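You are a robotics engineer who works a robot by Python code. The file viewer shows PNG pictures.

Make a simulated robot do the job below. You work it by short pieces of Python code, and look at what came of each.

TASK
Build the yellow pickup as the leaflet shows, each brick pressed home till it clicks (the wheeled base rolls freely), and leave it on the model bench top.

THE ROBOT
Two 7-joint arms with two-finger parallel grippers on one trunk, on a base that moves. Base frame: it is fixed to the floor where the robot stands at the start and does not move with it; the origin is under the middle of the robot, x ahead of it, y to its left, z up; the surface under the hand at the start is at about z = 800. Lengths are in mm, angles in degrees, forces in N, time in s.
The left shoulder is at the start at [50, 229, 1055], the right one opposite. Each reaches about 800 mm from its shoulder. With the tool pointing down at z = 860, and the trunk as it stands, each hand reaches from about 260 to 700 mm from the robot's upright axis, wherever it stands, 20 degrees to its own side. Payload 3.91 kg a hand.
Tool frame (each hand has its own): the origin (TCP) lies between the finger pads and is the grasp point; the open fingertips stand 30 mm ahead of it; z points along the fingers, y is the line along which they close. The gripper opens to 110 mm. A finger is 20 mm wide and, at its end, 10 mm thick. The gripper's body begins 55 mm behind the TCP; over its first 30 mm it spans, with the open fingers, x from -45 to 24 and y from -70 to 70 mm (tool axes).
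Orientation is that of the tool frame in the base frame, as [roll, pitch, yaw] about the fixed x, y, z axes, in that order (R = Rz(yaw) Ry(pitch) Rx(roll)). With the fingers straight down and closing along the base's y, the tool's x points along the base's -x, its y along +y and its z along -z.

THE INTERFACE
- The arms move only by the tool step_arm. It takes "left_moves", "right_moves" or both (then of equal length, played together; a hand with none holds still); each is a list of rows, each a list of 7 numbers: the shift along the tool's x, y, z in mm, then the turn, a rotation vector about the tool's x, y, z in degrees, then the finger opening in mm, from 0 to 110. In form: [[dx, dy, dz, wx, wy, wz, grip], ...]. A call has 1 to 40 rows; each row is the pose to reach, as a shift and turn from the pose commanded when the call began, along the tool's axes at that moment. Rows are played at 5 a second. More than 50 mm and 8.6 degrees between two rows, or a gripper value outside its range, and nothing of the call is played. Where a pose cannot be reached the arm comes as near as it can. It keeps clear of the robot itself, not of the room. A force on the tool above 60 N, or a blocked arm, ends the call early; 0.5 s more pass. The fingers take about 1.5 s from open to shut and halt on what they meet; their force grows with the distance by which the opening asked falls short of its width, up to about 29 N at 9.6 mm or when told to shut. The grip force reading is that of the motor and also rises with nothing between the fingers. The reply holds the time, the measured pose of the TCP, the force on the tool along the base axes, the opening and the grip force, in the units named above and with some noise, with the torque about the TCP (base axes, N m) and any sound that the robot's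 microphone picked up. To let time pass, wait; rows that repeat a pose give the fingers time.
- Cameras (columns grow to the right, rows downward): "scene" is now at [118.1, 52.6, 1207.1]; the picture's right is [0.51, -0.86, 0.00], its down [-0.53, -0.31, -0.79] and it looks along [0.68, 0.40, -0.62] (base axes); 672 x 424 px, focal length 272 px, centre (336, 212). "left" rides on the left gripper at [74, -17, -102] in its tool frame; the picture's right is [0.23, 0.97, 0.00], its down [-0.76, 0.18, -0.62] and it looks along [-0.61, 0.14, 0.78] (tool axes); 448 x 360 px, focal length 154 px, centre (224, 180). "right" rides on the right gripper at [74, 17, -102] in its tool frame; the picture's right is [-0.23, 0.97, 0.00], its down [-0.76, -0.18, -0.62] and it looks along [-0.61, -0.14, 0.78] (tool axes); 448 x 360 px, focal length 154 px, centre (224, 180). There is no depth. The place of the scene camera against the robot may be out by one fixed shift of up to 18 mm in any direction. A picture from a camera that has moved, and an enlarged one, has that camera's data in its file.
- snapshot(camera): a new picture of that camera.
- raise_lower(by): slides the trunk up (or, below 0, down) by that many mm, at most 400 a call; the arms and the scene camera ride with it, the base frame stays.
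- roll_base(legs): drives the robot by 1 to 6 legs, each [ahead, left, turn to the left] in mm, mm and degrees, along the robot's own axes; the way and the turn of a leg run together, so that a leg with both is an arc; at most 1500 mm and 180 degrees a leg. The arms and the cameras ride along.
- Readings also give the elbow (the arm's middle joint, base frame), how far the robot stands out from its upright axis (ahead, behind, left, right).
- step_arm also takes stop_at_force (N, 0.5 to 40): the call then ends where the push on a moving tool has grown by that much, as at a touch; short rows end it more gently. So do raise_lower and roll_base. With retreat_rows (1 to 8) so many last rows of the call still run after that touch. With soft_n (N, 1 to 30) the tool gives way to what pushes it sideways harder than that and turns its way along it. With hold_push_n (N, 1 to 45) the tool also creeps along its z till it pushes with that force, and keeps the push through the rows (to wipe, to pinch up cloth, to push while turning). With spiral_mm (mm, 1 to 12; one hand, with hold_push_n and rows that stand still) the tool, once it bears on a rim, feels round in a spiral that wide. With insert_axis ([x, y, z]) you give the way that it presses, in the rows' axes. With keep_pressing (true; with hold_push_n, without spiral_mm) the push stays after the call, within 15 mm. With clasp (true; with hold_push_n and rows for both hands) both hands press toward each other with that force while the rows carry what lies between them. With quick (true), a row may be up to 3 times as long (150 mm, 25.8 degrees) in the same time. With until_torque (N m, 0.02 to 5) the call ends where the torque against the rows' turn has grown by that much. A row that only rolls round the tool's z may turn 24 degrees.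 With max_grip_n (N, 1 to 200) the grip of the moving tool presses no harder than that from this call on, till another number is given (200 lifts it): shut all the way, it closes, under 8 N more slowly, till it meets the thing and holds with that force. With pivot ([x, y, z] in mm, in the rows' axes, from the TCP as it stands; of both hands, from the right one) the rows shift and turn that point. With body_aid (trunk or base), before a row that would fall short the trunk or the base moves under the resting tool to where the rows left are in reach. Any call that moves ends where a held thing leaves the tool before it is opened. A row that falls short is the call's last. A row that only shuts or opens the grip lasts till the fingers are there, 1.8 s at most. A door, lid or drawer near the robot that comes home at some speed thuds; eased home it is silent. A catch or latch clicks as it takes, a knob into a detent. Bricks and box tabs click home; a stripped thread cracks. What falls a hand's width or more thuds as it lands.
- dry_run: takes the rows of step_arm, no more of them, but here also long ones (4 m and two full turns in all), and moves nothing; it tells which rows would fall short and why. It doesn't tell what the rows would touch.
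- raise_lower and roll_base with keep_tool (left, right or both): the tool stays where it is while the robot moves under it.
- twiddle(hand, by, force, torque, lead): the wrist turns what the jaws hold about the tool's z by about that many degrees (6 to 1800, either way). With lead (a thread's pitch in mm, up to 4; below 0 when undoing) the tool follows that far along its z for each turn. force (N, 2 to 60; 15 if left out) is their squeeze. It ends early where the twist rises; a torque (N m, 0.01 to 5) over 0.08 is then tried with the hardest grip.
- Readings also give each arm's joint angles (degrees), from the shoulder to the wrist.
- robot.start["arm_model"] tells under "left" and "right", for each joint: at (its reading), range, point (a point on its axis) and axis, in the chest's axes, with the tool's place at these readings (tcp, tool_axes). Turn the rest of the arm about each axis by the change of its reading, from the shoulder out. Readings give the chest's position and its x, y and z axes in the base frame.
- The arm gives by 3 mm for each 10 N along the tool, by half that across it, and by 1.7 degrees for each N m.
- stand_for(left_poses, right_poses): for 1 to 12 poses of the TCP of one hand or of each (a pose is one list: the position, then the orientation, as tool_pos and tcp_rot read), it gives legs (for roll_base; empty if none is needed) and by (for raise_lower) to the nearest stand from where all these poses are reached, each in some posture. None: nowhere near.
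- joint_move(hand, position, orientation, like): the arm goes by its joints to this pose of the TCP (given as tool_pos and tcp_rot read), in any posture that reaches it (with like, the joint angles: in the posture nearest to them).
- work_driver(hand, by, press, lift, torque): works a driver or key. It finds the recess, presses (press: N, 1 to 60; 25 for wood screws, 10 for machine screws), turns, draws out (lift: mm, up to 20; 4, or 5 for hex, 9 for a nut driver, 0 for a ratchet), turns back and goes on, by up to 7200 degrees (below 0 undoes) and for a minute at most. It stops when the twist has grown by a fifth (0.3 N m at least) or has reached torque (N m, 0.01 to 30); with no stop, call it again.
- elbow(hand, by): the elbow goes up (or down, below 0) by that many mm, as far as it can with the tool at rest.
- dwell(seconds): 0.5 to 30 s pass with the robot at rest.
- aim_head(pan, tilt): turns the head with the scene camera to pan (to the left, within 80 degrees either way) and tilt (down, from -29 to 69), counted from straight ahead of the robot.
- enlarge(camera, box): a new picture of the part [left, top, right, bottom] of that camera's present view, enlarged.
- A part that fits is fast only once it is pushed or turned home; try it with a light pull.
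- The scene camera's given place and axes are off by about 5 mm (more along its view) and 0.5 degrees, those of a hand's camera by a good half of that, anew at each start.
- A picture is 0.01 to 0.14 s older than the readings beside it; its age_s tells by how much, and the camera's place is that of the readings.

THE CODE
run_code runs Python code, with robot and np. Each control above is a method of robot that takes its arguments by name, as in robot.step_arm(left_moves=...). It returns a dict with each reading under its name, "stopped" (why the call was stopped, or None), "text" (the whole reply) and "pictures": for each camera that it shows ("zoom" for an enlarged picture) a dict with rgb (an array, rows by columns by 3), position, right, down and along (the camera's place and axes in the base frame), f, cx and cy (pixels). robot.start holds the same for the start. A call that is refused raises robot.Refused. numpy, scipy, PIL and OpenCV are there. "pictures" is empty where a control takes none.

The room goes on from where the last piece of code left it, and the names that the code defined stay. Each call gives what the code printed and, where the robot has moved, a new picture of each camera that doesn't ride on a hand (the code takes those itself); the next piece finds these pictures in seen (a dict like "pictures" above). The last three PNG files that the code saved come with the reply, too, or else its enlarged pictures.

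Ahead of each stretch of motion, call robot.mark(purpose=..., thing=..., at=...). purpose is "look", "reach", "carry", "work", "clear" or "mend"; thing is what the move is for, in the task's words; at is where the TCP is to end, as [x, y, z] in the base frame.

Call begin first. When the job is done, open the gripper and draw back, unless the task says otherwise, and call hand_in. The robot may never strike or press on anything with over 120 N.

Request:
begin()

```text
The code runs in /workdir/runs/start0.
time_s: 0.0
left_tool_pos: [316.4, 343.8, 1061.5]
left_tcp_rot: [-180.0, -0.1, -179.9]
left_wrist_force: [-0.5, -0.2, -0.1]
left_moment: [-0.01, -0.01, 0.02]
left_grip_width: 109.9
left_grip_force: 0.0
left_joint angles: [2.6, 118.4, 21.1, 117.6, 126.2, -95.6, 34.3]
left_elbow: [61.5, 498.9, 1206.8]
right_tool_pos: [412.4, 53.6, 1082.7]
right_tcp_rot: [180.0, 0.0, 180.0]
right_wrist_force: [-0.1, 0.4, -0.6]
right_moment: [0.02, 0.01, 0.0]
right_grip_width: 110.1
right_grip_force: 0.1
right_joint angles: [105.4, -0.1, -68.0, 74.7, -79.8, 114.7, -99.9]
right_elbow: [348.6, -210.5, 1145.5]
trunk travel left (down, up): [-275.0, 228.0]
robot x, y, heading: [0.2, 1.3, 0.1]
stands out: [458.0, 295.0, 572.0, 295.0]
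chest position: [0.3, -1.4, 1054.6]
chest axes: [[1.0, 0.0, 0.0], [0.0, 1.0, 0.0], [0.0, 0.0, 1.0]]
head pan, tilt: [30.6, 38.1]
at 0 s; pictures: scene
```

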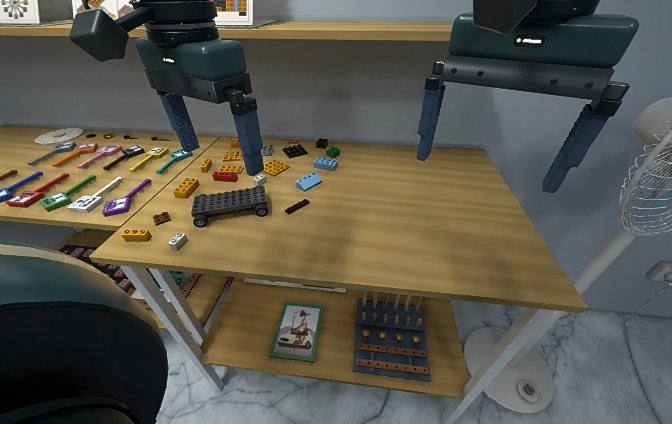

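```python
from PIL import Image
import json
print(robot.start.keys())
print(robot.start['arm_model'])
def save(p,name,scale=1):
    im=Image.fromarray(np.asarray(p['rgb']).astype(np.uint8))
    if scale!=1: im=im.resize((int(im.width*scale),int(im.height*scale)),Image.LANCZOS)
    im.save(name)
def info(p): return {k:(np.round(v,4).tolist() if k!='rgb' else np.asarray(v).shape) for k,v in p.items()}
L=robot.snapshot(camera='left')['pictures']['left']; R=robot.snapshot(camera='right')['pictures']['right']
save(L,'l.png',2);save(R,'r.png',2)
print(info(L),info(R))
z=robot.enlarge(camera='scene',box=[110,120,360,270])['pictures']['zoom']; save(z,'z.png'); print(info(z))
```

```text
dict_keys(['stopped', 'text', 'time_s', 'left_tool_pos', 'left_tcp_rot', 'left_wrist_force', 'left_moment', 'left_grip_width', 'left_grip_force', 'left_joint angles', 'left_elbow', 'right_tool_pos', 'right_tcp_rot', 'right_wrist_force', 'right_moment', 'right_grip_width', 'right_grip_force', 'right_joint angles', 'right_elbow', 'trunk travel left (down, up)', 'robot x, y, heading', 'stands out', 'chest position', 'chest axes', 'head pan, tilt', 'pictures', 'arm_model'])
{'left': {'at': [2.63, 118.39, 21.12, 117.64, 126.16, -95.64, 34.3], 'range': [[-66.0, 170.0], [-23.0, 147.0], [-147.0, 147.0], [2.0, 144.0], [-164.0, 164.0], [-115.0, 115.0], [-172.0, 172.0]], 'point': [[50.0, 164.6, 0.0], [50.0, 229.0, 0.0], [48.0, 310.8, 44.2], [61.6, 498.3, 154.4], [148.7, 458.5, 175.6], [316.5, 344.3, 195.6], [316.5, 344.3, 140.6]], 'axis': [[0.0, -1.0, 0.0], [0.9989, 0.0, 0.0459], [0.0218, -0.8797, -0.4749], [0.3977, 0.4435, -0.8032], [-0.8227, 0.5599, -0.0982], [-0.5626, -0.8267, -0.0004], [-0.0002, -0.0003, 1.0]], 'slides': [False, False, False, False, False, False, False], 'tcp': [316.6, 344.4, 5.6], 'tool_axes':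 [[-1.0, -0.0012, -0.0002], [-0.0012, 1.0, 0.0003], [0.0002, 0.0003, -1.0]]}, 'right': {'at': [105.44, -0.13, -68.01, 74.66, -79.77, 114.71, -99.94], 'range': [[-66.0, 170.0], [-23.0, 147.0], [-147.0, 147.0], [2.0, 144.0], [-164.0, 164.0], [-115.0, 115.0], [-172.0, 172.0]], 'point': [[50.0, -164.6, 0.0], [50.0, -229.0, 0.0], [139.6, -228.8, 24.8], [346.8, -209.7, 89.7], [381.0, -128.7, 133.1], [413.0, 53.8, 218.3], [413.0, 53.8, 163.3]], 'axis': [[0.0, -1.0, 0.0], [0.2662, 0.0, -0.9639], [0.9639, 0.0023, 0.2662], [-0.2459, -0.3745, 0.894], [0.1569, 0.8948, 0.418], [-0.985, 0.1727, 0.0001], [-0.0001, 0.0, -1.0]], 'slides': [False, False, False, False, False, False, False], 'tcp': [413.0, 53.8, 28.3], 'tool_axes': [[-1.0, 0.0001, 0.0001], [0.0001, 1.0, 0.0], [-0.0001, 0.0, -1.0]]}}
{'position': [243.3, 326.9, 1163.3], 'right': [-0.2273, 0.9739, -0.0005], 'down': [0.7619, 0.1781, 0.6227], 'along': [0.6065, 0.1411, -0.7824], 'f': 154.3, 'cx': 224.0, 'cy': 180.0, 'age_s': 0.116, 'rgb': (360, 448, 3)} {'position': [341.2, 70.3, 1185.5], 'right': [0.2278, 0.9737, 0.001], 'down': [0.7615, -0.1789, 0.623], 'along': [0.6067, -0.1412, -0.7822], 'f': 154.3, 'cx': 224.0, 'cy': 180.0, 'age_s': 0.11, 'rgb': (360, 448, 3)}
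{'position': [118.1, 52.6, 1207.1], 'right': [0.5097, -0.8604, 0.0], 'down': [-0.531, -0.3146, -0.7869], 'along': [0.677, 0.4011, -0.6171], 'f': 731.9, 'cx': 607.5, 'cy': 257.7, 'age_s': 0.112, 'rgb': (424, 672, 3)}
at 0 s; pictures: l.png, r.png, z.png
```

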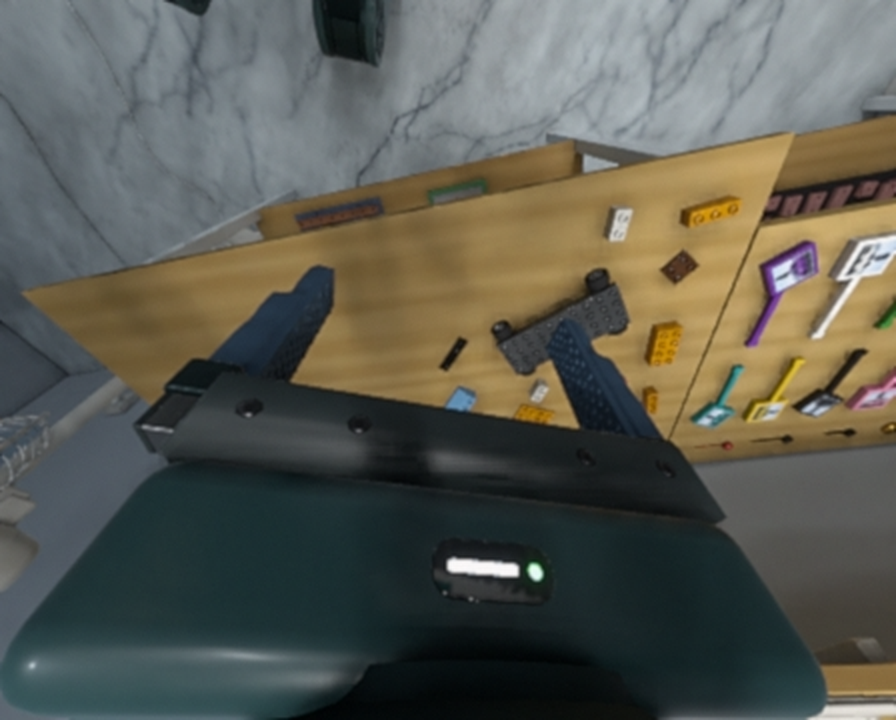

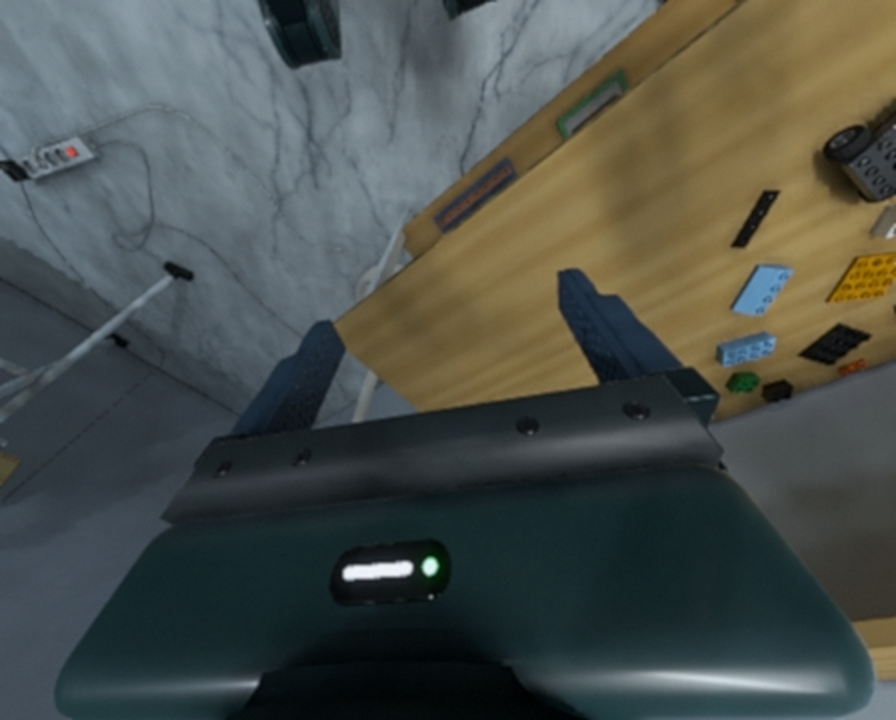

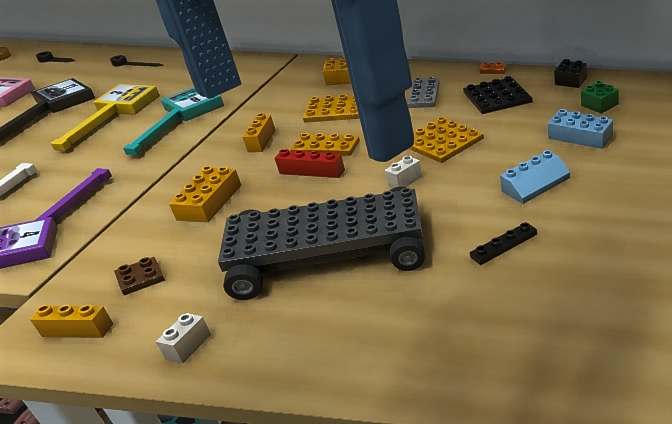

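```python
robot.mark(purpose='look',thing='leaflet',at=[316,344,1061])
r=robot.aim_head(pan=45,tilt=10); print(r['text'])
```

```text
time_s: 1.3
left_tool_pos: [316.4, 343.8, 1061.5]
left_tcp_rot: [-180.0, -0.1, -179.9]
left_wrist_force: [-0.5, -0.1, 0.1]
left_moment: [-0.01, 0.0, 0.01]
left_grip_width: 109.9
left_grip_force: 0.0
left_joint angles: [2.6, 118.4, 21.1, 117.6, 126.2, -95.6, 34.3]
left_elbow: [61.5, 498.9, 1206.8]
right_tool_pos: [412.4, 53.6, 1082.8]
right_tcp_rot: [180.0, 0.0, 180.0]
right_wrist_force: [-0.1, 0.0, 0.4]
right_moment: [0.0, 0.0, -0.03]
right_grip_width: 110.1
right_grip_force: 0.1
right_joint angles: [105.4, -0.1, -68.0, 74.7, -79.8, 114.7, -99.9]
right_elbow: [348.6, -210.5, 1145.5]
trunk travel left (down, up): [-275.0, 228.0]
robot x, y, heading: [0.2, 1.3, 0.1]
stands out: [458.0, 295.0, 572.0, 295.0]
chest position: [0.3, -1.4, 1054.6]
chest axes: [[1.0, 0.0, 0.0], [0.0, 1.0, 0.0], [0.0, 0.0, 1.0]]
head pan, tilt: [44.9, 10.1]
at 1 s; pictures: scene
```

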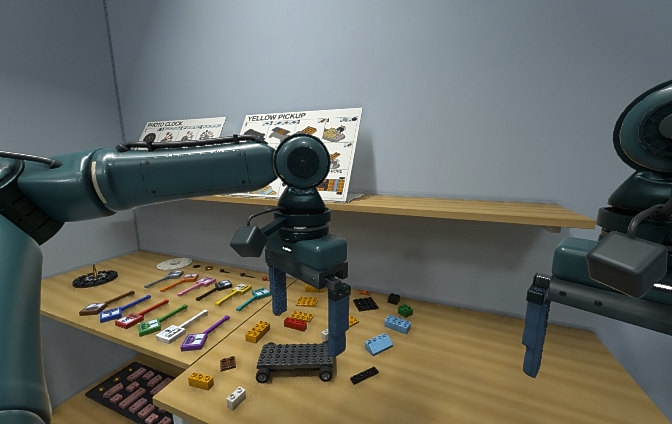

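```python
def ray(p,u,v):
    d=np.array(p['along'])+np.array(p['right'])*(u-p['cx'])/p['f']+np.array(p['down'])*(v-p['cy'])/p['f']
    return np.array(p['position'],float),d/np.linalg.norm(d)
def bp(p,u,v,zz=800):
    o,d=ray(p,u,v); return o+d*(zz-o[2])/d[2]
def proj(p,X):
    X=np.asarray(X,float)-np.array(p['position']); 
    zc=X@np.array(p['along'])
    return np.stack([p['cx']+p['f']*(X@np.array(p['right']))/zc,p['cy']+p['f']*(X@np.array(p['down']))/zc],-1)
def tri(*obs):
    A=np.zeros((3,3));b=np.zeros(3)
    for p,u,v in obs:
        o,d=ray(p,u,v);M=np.eye(3)-np.outer(d,d);A+=M;b+=M@o
    X=np.linalg.solve(A,b)
    return X,[np.round(np.linalg.norm(np.cross(X-ray(p,u,v)[0],ray(p,u,v)[1])),1) for p,u,v in obs]
np.set_printoptions(precision=1,suppress=True)
S0=robot.start['pictures']['scene']; Z0=z; L0=L; R0=R
for n,(u,v) in dict(FL=(90,257),FR=(586,307),BR=(485,149),BL=(221,137)).items(): print(n,bp(S0,u,v))
print(tri((S0,90,257),(L0,793/2,133/2)),tri((S0,586,307),(L0,24/2,291/2),(R0,334/2,321/2)))
for n,(u,v) in dict(w1=(243,296),w2=(407,268),y13=(72,325),wh=(183,340),br=(139,278),y24=(205,198),blk=(503,245),slope=(535,180),bl24=(580,130),grn=(600,98),y44=(447,140),red=(310,165),ylast=(335,73)).items(): print(n,bp(Z0,u,v))
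S1=seen['scene']
zz=robot.enlarge(camera='scene',box=[220,95,380,215])['pictures']['zoom']; save(zz,'z.png')
print(info(S1))
```

```text
FL [188.3 666.4 800. ]
FR [ 556.3 -175.   800. ]
BR [1127.6   55.5  800. ]
BL [736.3 918.  800. ]
(array([185.2, 628.8, 823.8]), [np.float64(1.5), np.float64(1.5)]) (array([ 532.2, -151.8,  810.7]), [np.float64(15.4), np.float64(3.1), np.float64(12.5)])
w1 [362.6 555.5 800. ]
w2 [461.5 462.4 800. ]
y13 [268.8 644.1 800. ]
wh [303.7 551.5 800. ]
br [332.2 653.5 800. ]
y24 [442.1 715.2 800. ]
blk [531.9 409.8 800. ]
slope [639.1 449.1 800. ]
bl24 [754.9 466.9 800. ]
grn [838. 490. 800.]
y44 [658. 584. 800.]
red [540.7 674.7 800. ]
ylast [722.4 831.6 800. ]
{'position': [110.1, 80.6, 1261.2], 'right': [0.7061, -0.7081, 0.0], 'down': [-0.1247, -0.1244, -0.9844], 'along': [0.697, 0.6951, -0.1762], 'f': 272.3, 'cx': 336.0, 'cy': 212.0, 'age_s': 0.114, 'rgb': (424, 672, 3)}
at 1 s; pictures: z.png
```

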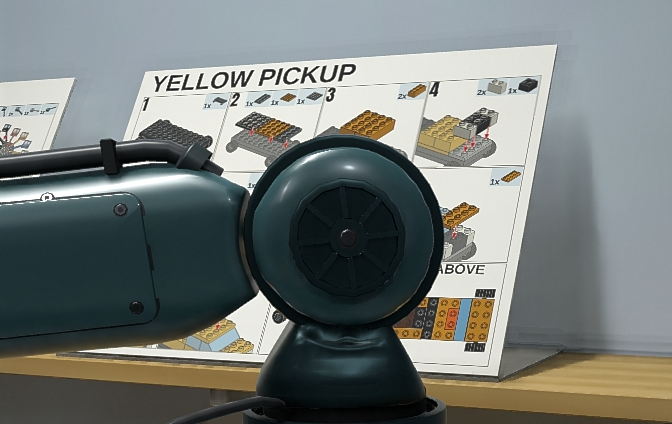

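```python
def zoom(cam,box,name=None):
    p=robot.enlarge(camera=cam,box=[int(round(b)) for b in box])['pictures']['zoom']
    if name: save(p,name)
    return p
ZA=zoom('scene',[150,280,378,424],'a.png')
ZL=zoom('left',[230,50,410,195],'b.png')
ZB=zoom('scene',[270,270,430,371],'c.png')
print(info(ZA),info(ZL),info(ZB))
```

```text
{'position': [110.1, 80.6, 1261.2], 'right': [0.7061, -0.7081, 0.0], 'down': [-0.1247, -0.1244, -0.9844], 'along': [0.697, 0.6951, -0.1762], 'f': 801.7, 'cx': 548.0, 'cy': -200.2, 'age_s': 0.114, 'rgb': (424, 672, 3)} {'position': [243.3, 326.9, 1163.3], 'right': [-0.2273, 0.9739, -0.0004], 'down': [0.7618, 0.1781, 0.6227], 'along': [0.6065, 0.1412, -0.7824], 'f': 383.2, 'cx': -14.3, 'cy': 322.8, 'age_s': 0.118, 'rgb': (360, 448, 3)} {'position': [110.1, 80.6, 1261.2], 'right': [0.7061, -0.7081, 0.0], 'down': [-0.1247, -0.1244, -0.9844], 'along': [0.697, 0.6951, -0.1762], 'f': 1143.0, 'cx': 277.2, 'cy': -243.5, 'age_s': 0.114, 'rgb': (424, 672, 3)}
at 1 s; pictures: a.png, b.png, c.png
```

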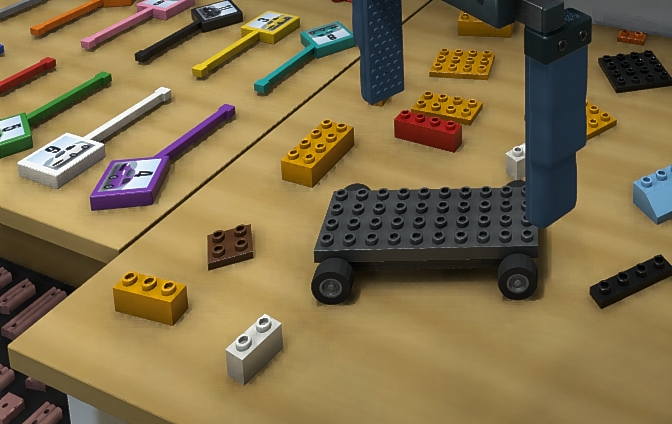

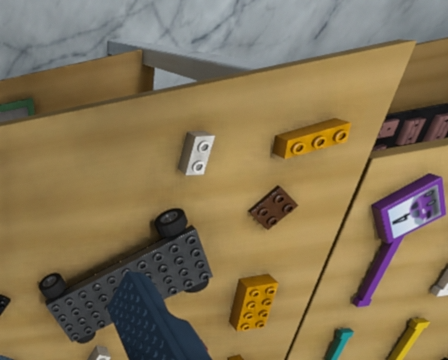

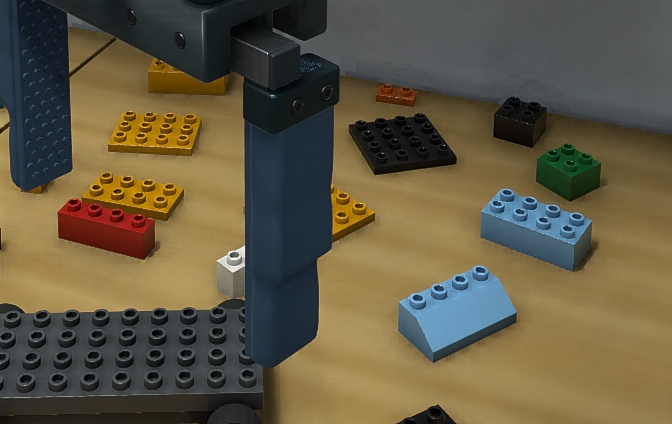

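```python
print(tri((ZA,8,345),(ZL,416,42)))
print(tri((ZA,244,339),(ZL,203,146)),tri((ZA,264,321),(ZL,198,166)))
print(tri((ZA,128,276),(ZL,342,135)),tri((ZA,169,284),(ZL,298,148)))
for n,(u,v) in dict(FL=(90,257),FR=(586,307),BR=(485,149),BL=(221,137)).items(): print(n,bp(S0,u,v,815))
print(bp(L0,793/2,133/2,815),bp(L0,12,145.5,815),bp(R0,167,160.5,815),bp(R0,748/2,0,815))
```

```text
(array([183.2, 632.4, 826.8]), [np.float64(5.4), np.float64(5.4)])
(array([277.7, 502.6, 857.8]), [np.float64(1.9), np.float64(1.9)]) (array([291.7, 506.3, 858.6]), [np.float64(1.5), np.float64(1.5)])
(array([246.1, 598.8, 859.9]), [np.float64(4.6), np.float64(4.6)]) (array([261.3, 570.6, 862.6]), [np.float64(3.8), np.float64(3.8)])
FL [185.7 643.7 815. ]
FR [ 540.1 -166.7  815. ]
BR [1090.4   55.4  815. ]
BL [713.5 886.2 815. ]
[184.9 635.3 815. ] [ 526.4 -140.9  815. ] [ 524.6 -135.4  815. ] [326.4 319.4 815. ]
at 1 s; pictures: none, as the robot has not moved
```

```python
from scipy.spatial.transform import Rotation as Rot
th=np.radians(23.7); N=np.array([np.cos(th),np.sin(th),0]); T=np.array([-np.sin(th),np.cos(th),0])
tgt=N*80+T*300
V=np.array([[np.sin(th)/th,-(1-np.cos(th))/th],[(1-np.cos(th))/th,np.sin(th)/th]])
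leg=np.linalg.solve(V,tgt[:2]); print(tgt,leg)
Rz=Rot.from_euler('z',th).as_matrix()
robot.mark(purpose='reach',thing='yellow pickup bricks on the model bench',at=(tgt+Rz@np.array([316,344,1061])).tolist())
r=robot.roll_base(legs=[[leg[0],leg[1],23.6]]); print(r['text'])
```

```text
[-47.3 306.9   0. ] [ 16.8 312.3]
time_s: 4.7
left_tool_pos: [105.8, 745.4, 1060.8]
left_tcp_rot: [180.0, 0.0, -156.3]
left_wrist_force: [-0.6, 0.5, -0.6]
left_moment: [0.01, 0.0, -0.01]
left_grip_width: 109.9
left_grip_force: 0.1
left_joint angles: [2.6, 118.4, 21.1, 117.6, 126.2, -95.6, 34.3]
left_elbow: [-189.4, 782.8, 1208.8]
right_tool_pos: [311.9, 517.5, 1083.0]
right_tcp_rot: [180.0, 0.1, -156.3]
right_wrist_force: [-0.9, 0.0, -0.5]
right_moment: [0.0, 0.0, 0.0]
right_grip_width: 110.1
right_grip_force: 0.0
right_joint angles: [105.4, -0.1, -68.0, 74.6, -79.8, 114.7, -99.9]
right_elbow: [359.1, 249.6, 1144.2]
trunk travel left (down, up): [-275.0, 228.0]
robot x, y, heading: [-46.2, 302.6, 23.9]
stands out: [458.0, 295.0, 572.0, 295.0]
chest position: [-46.1, 303.4, 1055.1]
chest axes: [[0.9159, 0.4014, 0.0], [-0.4014, 0.9159, 0.0003], [0.0002, -0.0003, 1.0]]
head pan, tilt: [44.9, 10.1]
at 5 s; pictures: scene
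```

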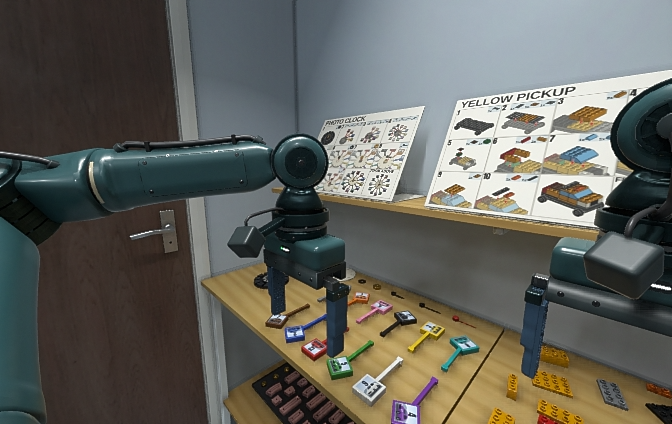

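```python
ST={'r':r}
def upd(r):
    ST['r']=r; return r
def pose(h,r=None):
    r=r or ST['r']
    return np.array(r[h+'_tool_pos'],float),Rot.from_euler('xyz',r[h+'_tcp_rot'],degrees=True)
def down(yaw):  # yaw: heading of the tool's -x (0 = as at the start)
    return Rot.from_euler('xyz',[180,0,180+yaw],degrees=True)
def W(n,t,zz): return N*n+T*t+np.array([0,0,zz])
def nt(X): return np.array([X@N,X@T,X[2]])
def rows_to(h,wps,step=35,astep=7.5,start=None):
    """wps: list of (pos,Rot,grip[,minrows]); straight legs"""
    p0,R0_=start or pose(h); g0=ST.get(h+'g',110)
    rows=[];p,Rr,g=p0,R0_,g0
    for wp in wps:
        q,Q,gg=np.array(wp[0],float),wp[1],wp[2]
        dv=(Rr.inv()*Q).as_rotvec()
        n=max(1,int(np.ceil(np.linalg.norm(q-p)/step)),int(np.ceil(np.degrees(np.linalg.norm(dv))/astep)),wp[3] if len(wp)>3 else 1)
        for i in range(1,n+1):
            s=i/n; pp=p+(q-p)*s; RR=Rr*Rot.from_rotvec(dv*s)
            rows.append([*R0_.inv().apply(pp-p0),*np.degrees((R0_.inv()*RR).as_rotvec()),float(g+(gg-g)*s)])
        p,Rr,g=q,Q,gg
    return [[float(x) for x in row] for row in rows]
def brief(r,h=None):
    for hh in ([h] if h else ['left','right']):
        print(hh,'t',r['time_s'],r[hh+'_tool_pos'],r[hh+'_tcp_rot'],'F',r[hh+'_wrist_force'],'M',r[hh+'_moment'],'w',r[hh+'_grip_width'],r[hh+'_grip_force'])
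    extra=[l for l in r['text'].split('\n') if not any(l.startswith(k) for k in ['time_s','left_','right_','trunk tr','robot x','stands','chest','head pan','at '])]
    if r['stopped'] or extra: print('  STOP:',r['stopped'],'|',extra)
def go(h,wps,step=35,astep=7.5,**kw):
    rows=rows_to(h,wps,step,astep)
    r=upd(robot.step_arm(**{h+'_moves':rows},**kw)); ST[h+'g']=wps[-1][2]; brief(r,h); return r
def dry(h,wps):
    rows=rows_to(h,wps,45,8)
    if len(rows)>40: rows=rows_to(h,wps,200,40)
    r=robot.dry_run(**{h+'_moves':rows}); print(r['text']); return r
R1=robot.snapshot(camera='right')['pictures']['right']; save(R1,'r.png',2)
R1z=zoom('right',[134,60,334,220],'a.png')
wps=[(W(440,100,1040),down(23.7),110)]
dry('right',wps)
```

```text
every row is in reach
at 5 s; pictures: scene, r.png, a.png
```

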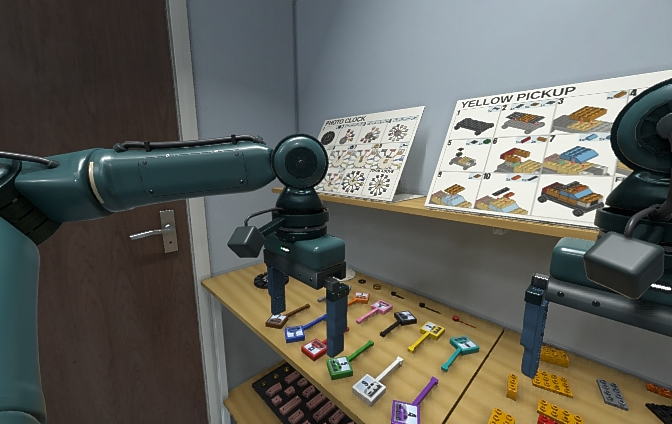

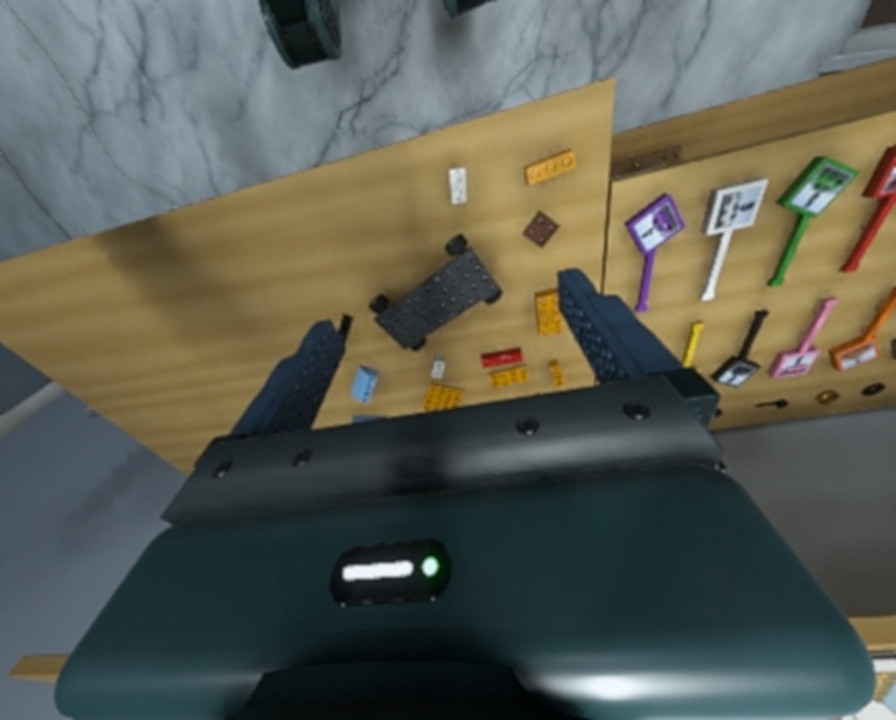

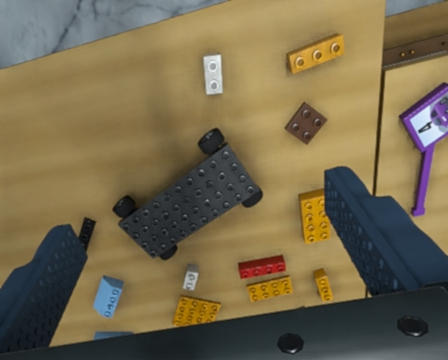

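```python
def tiles(cam,box,nx,ny):
    """mosaic of enlarged pictures; returns a picture dict at 6x"""
    return None
CAL=[]
R1a=zoom('right',[178,110,268,182]); R1b=zoom('right',[215,70,305,142]); ST1=ST['r']
L1=robot.snapshot(camera='left')['pictures']['left']
robot.mark(purpose='look',thing='leaflet',at=W(440,100,1040).tolist())
go('right',wps)
r=upd(robot.aim_head(pan=5,tilt=28))
Sx=robot.snapshot(camera='scene')['pictures']['scene']
print(info(Sx))
```

```text
right t 6.8 [359.4, 269.5, 1041.4] [179.9, 0.2, -156.3] F [0.3, 0.0, 0.5] M [-0.01, -0.02, -0.02] w 110.1 0.1
  STOP: None | ["right joints allow a turn about the tool's z of: [300.0, -60.0]"]
{'position': [77.1, 368.3, 1224.8], 'right': [0.4807, -0.8769, 0.0], 'down': [-0.4123, -0.226, -0.8826], 'along': [0.7739, 0.4242, -0.4702], 'f': 272.3, 'cx': 336.0, 'cy': 212.0, 'age_s': 0.108, 'rgb': (424, 672, 3)}
at 8 s; pictures: scene, 017_zoom.png, 018_zoom.png
```

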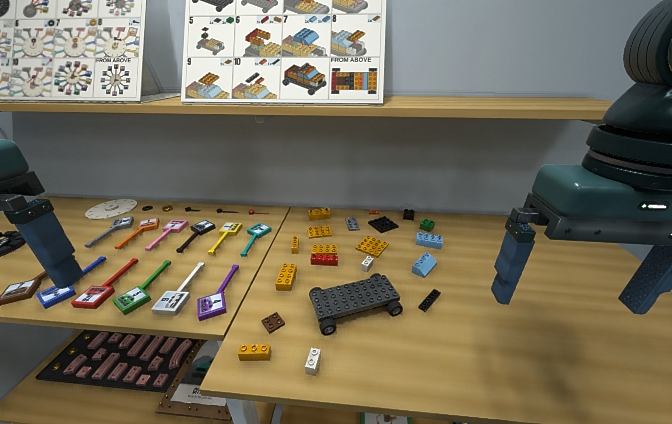

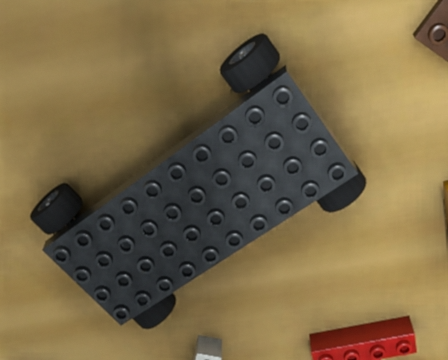

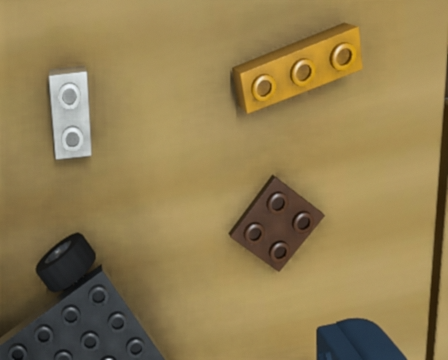

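```python
S2=Sx
def mosaic(cam,box,name=None,k=6):
    w,h=(672,424) if cam=='scene' else (448,360)
    l,t,rr,b=box
    # exact tile sizes with same aspect
    tw,thh=(112,70) if cam=='scene' else (74,60)
    base=robot.snapshot(camera=cam)['pictures'][cam]
    Wd,Hd=int((rr-l)*k),int((b-t)*k)
    out=dict(base); out['f']=base['f']*k; out['cx']=(base['cx']-l)*k; out['cy']=(base['cy']-t)*k
    img=np.zeros((Hd,Wd,3),np.float32); wt=np.zeros((Hd,Wd,1),np.float32)
    import cv2
    xs=np.linspace(l,rr-tw,max(1,int(np.ceil((rr-l-tw)/(tw-4)))+1)) if rr-l>tw else [l]
    ys=np.linspace(t,b-thh,max(1,int(np.ceil((b-t-thh)/(thh-4)))+1)) if b-t>thh else [t]
    for x in xs:
        for y in ys:
            x0=int(round(min(x,w-tw)));y0=int(round(min(y,h-thh)))
            p=robot.enlarge(camera=cam,box=[x0,y0,x0+tw,y0+thh])['pictures']['zoom']
            s=out['f']/p['f']
            # pixel centre convention: continuous coords, centre of pixel i is i+.5
            M=np.array([[s,0,out['cx']-s*p['cx']+.5*s-.5],[0,s,out['cy']-s*p['cy']+.5*s-.5]])
            a=np.asarray(p['rgb'],np.float32)
            m=np.ones(a.shape[:2],np.float32)
            img+=cv2.warpAffine(a,M,(Wd,Hd),flags=cv2.INTER_LINEAR); wt+=cv2.warpAffine(m,M,(Wd,Hd),flags=cv2.INTER_LINEAR)[...,None]
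    out['rgb']=np.clip(img/np.maximum(wt,1e-3),0,255).astype(np.uint8)
    if name: save(out,name)
    return out
M2=mosaic('scene',[225,195,460,385],'m2.png')
robot.mark(purpose='look',thing='leaflet',at=W(440,100,1040).tolist())
r=upd(robot.aim_head(pan=8,tilt=17))
```

```text
at 9 s; pictures: scene, m2.png
```

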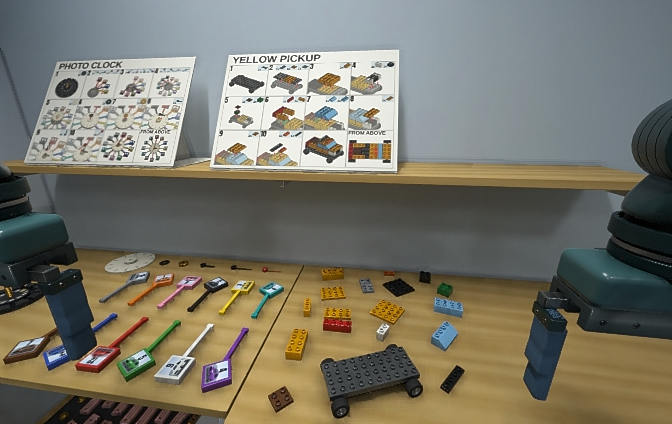

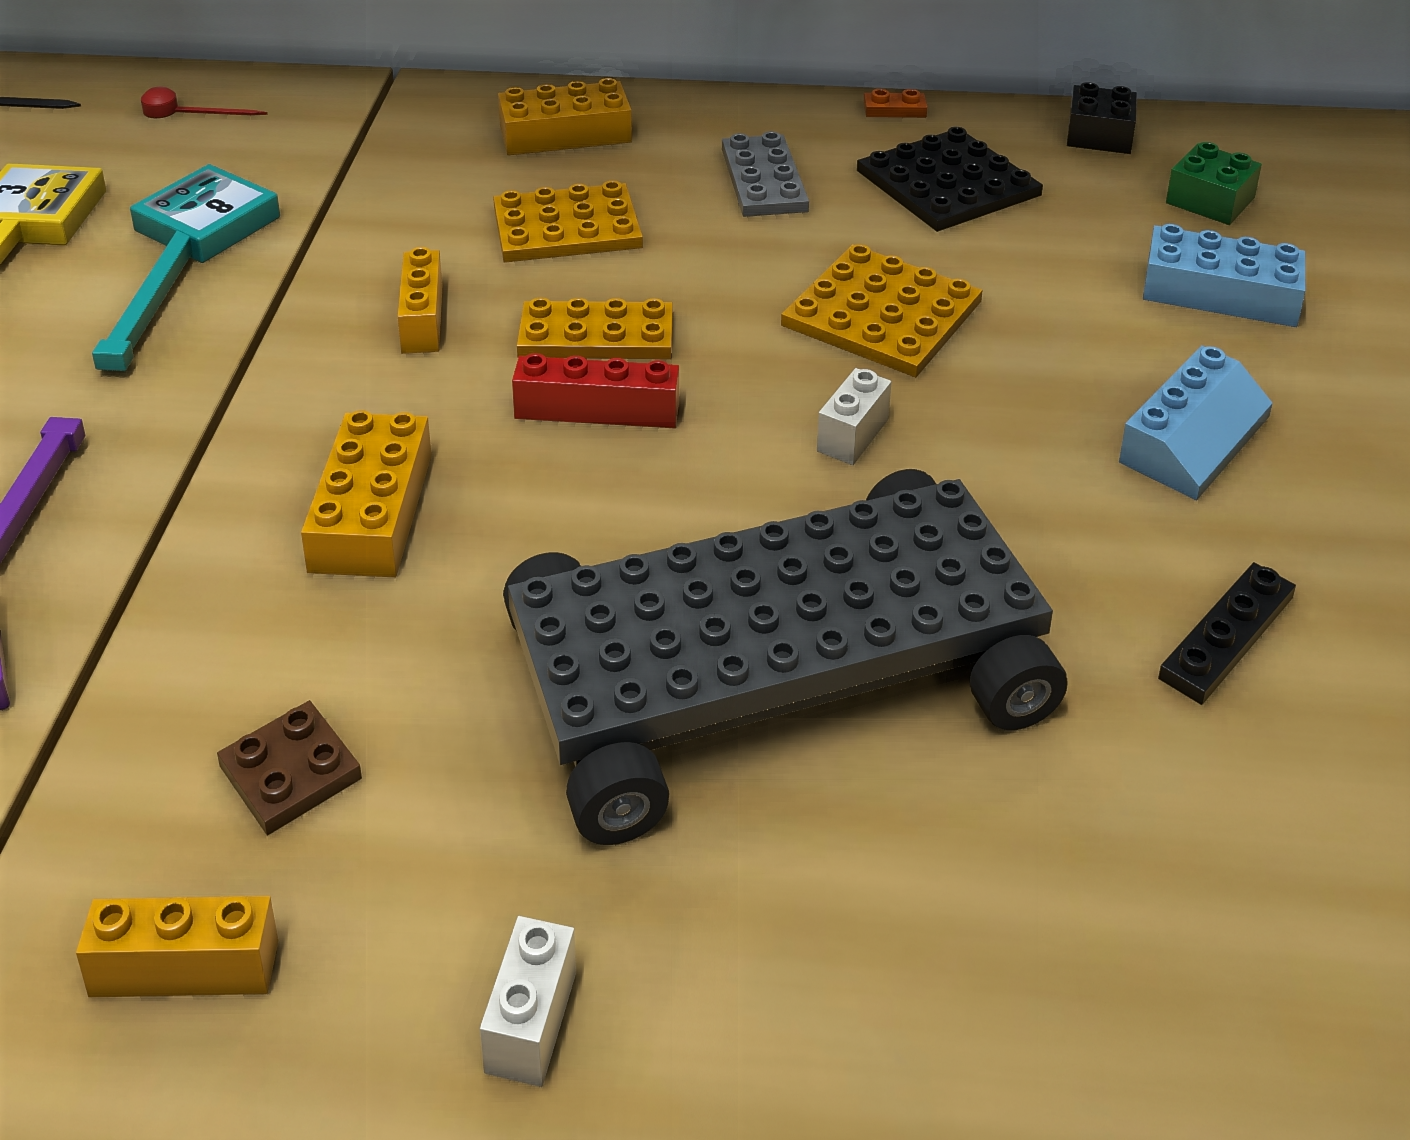

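```python
ML=mosaic('scene',[205,45,405,178],'leaf.png',k=8)
S3=seen['scene']
```

```text
at 9 s; pictures: leaf.png
```

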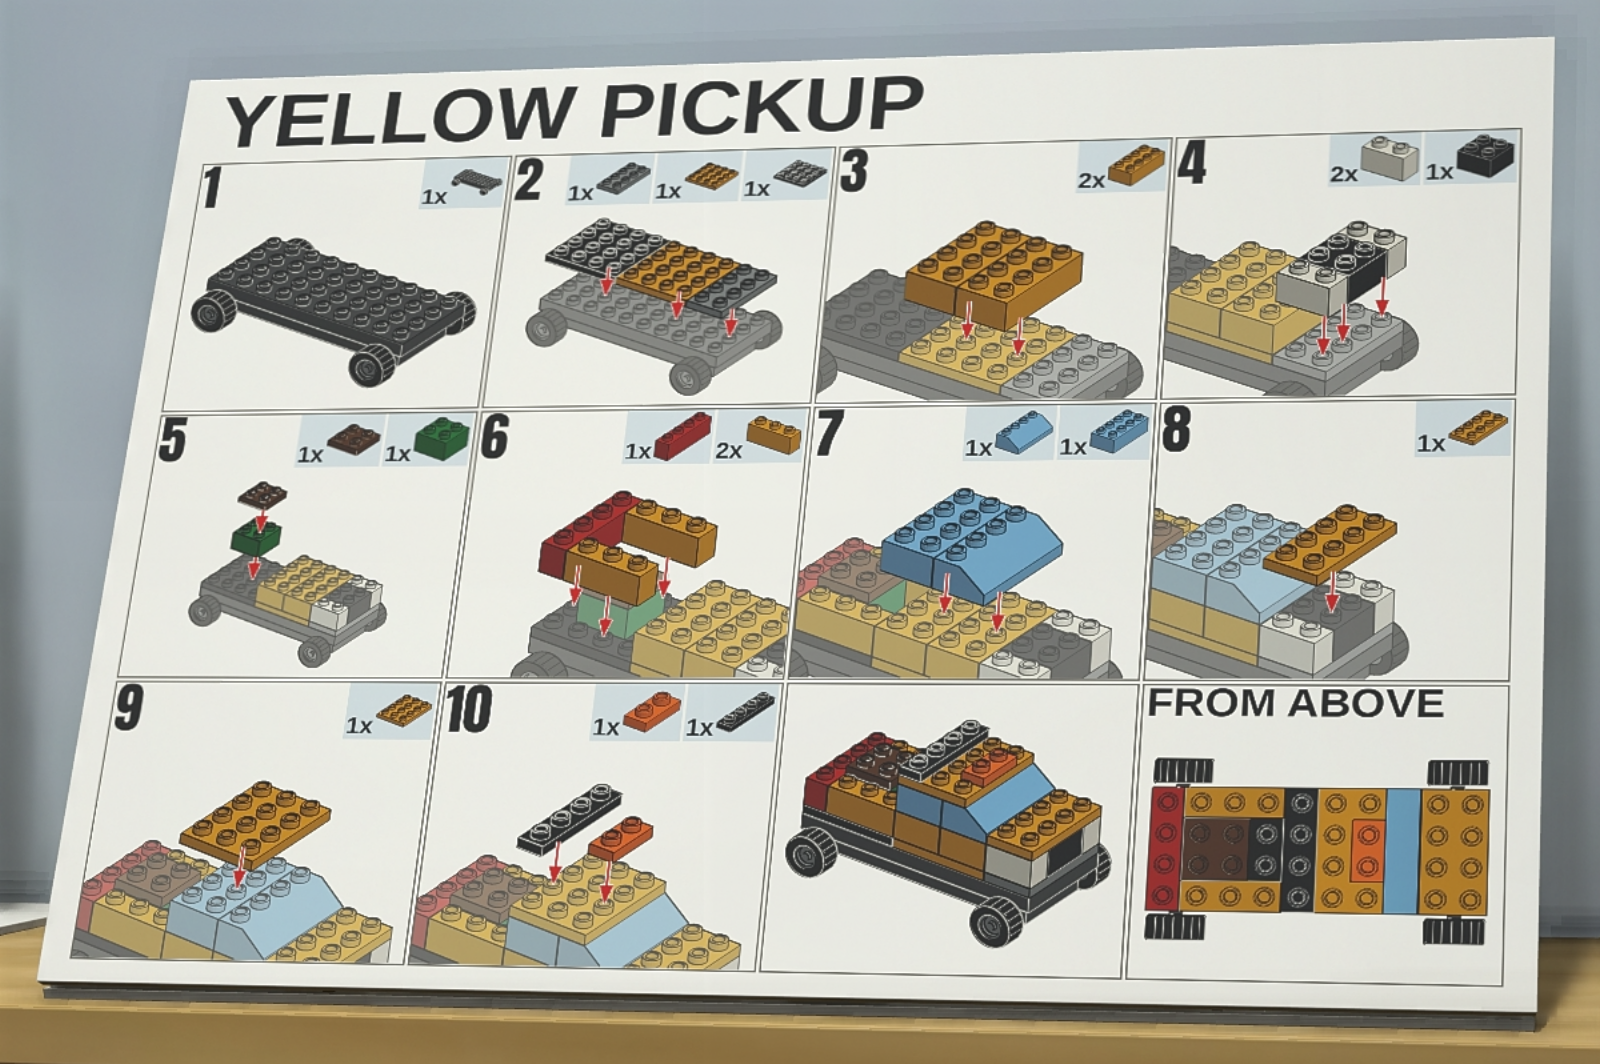

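```python
import cv2
src=np.float32([[191,81],[1554,37],[1537,1010],[38,981]]); Wd,Hd=2970,2100
Hm=cv2.getPerspectiveTransform(src,np.float32([[0,0],[Wd,0],[Wd,Hd],[0,Hd]]))
rect=cv2.warpPerspective(ML['rgb'],Hm,(Wd,Hd),flags=cv2.INTER_CUBIC)
Image.fromarray(rect[180:1450,30:1500]).save('a.png')
Image.fromarray(rect[180:1450,1470:2940]).save('b.png')
Image.fromarray(np.vstack([rect[1420:2060,30:1500],rect[1420:2060,1470:2940]])).save('c.png')
```

```text
at 9 s; pictures: a.png, b.png, c.png
```

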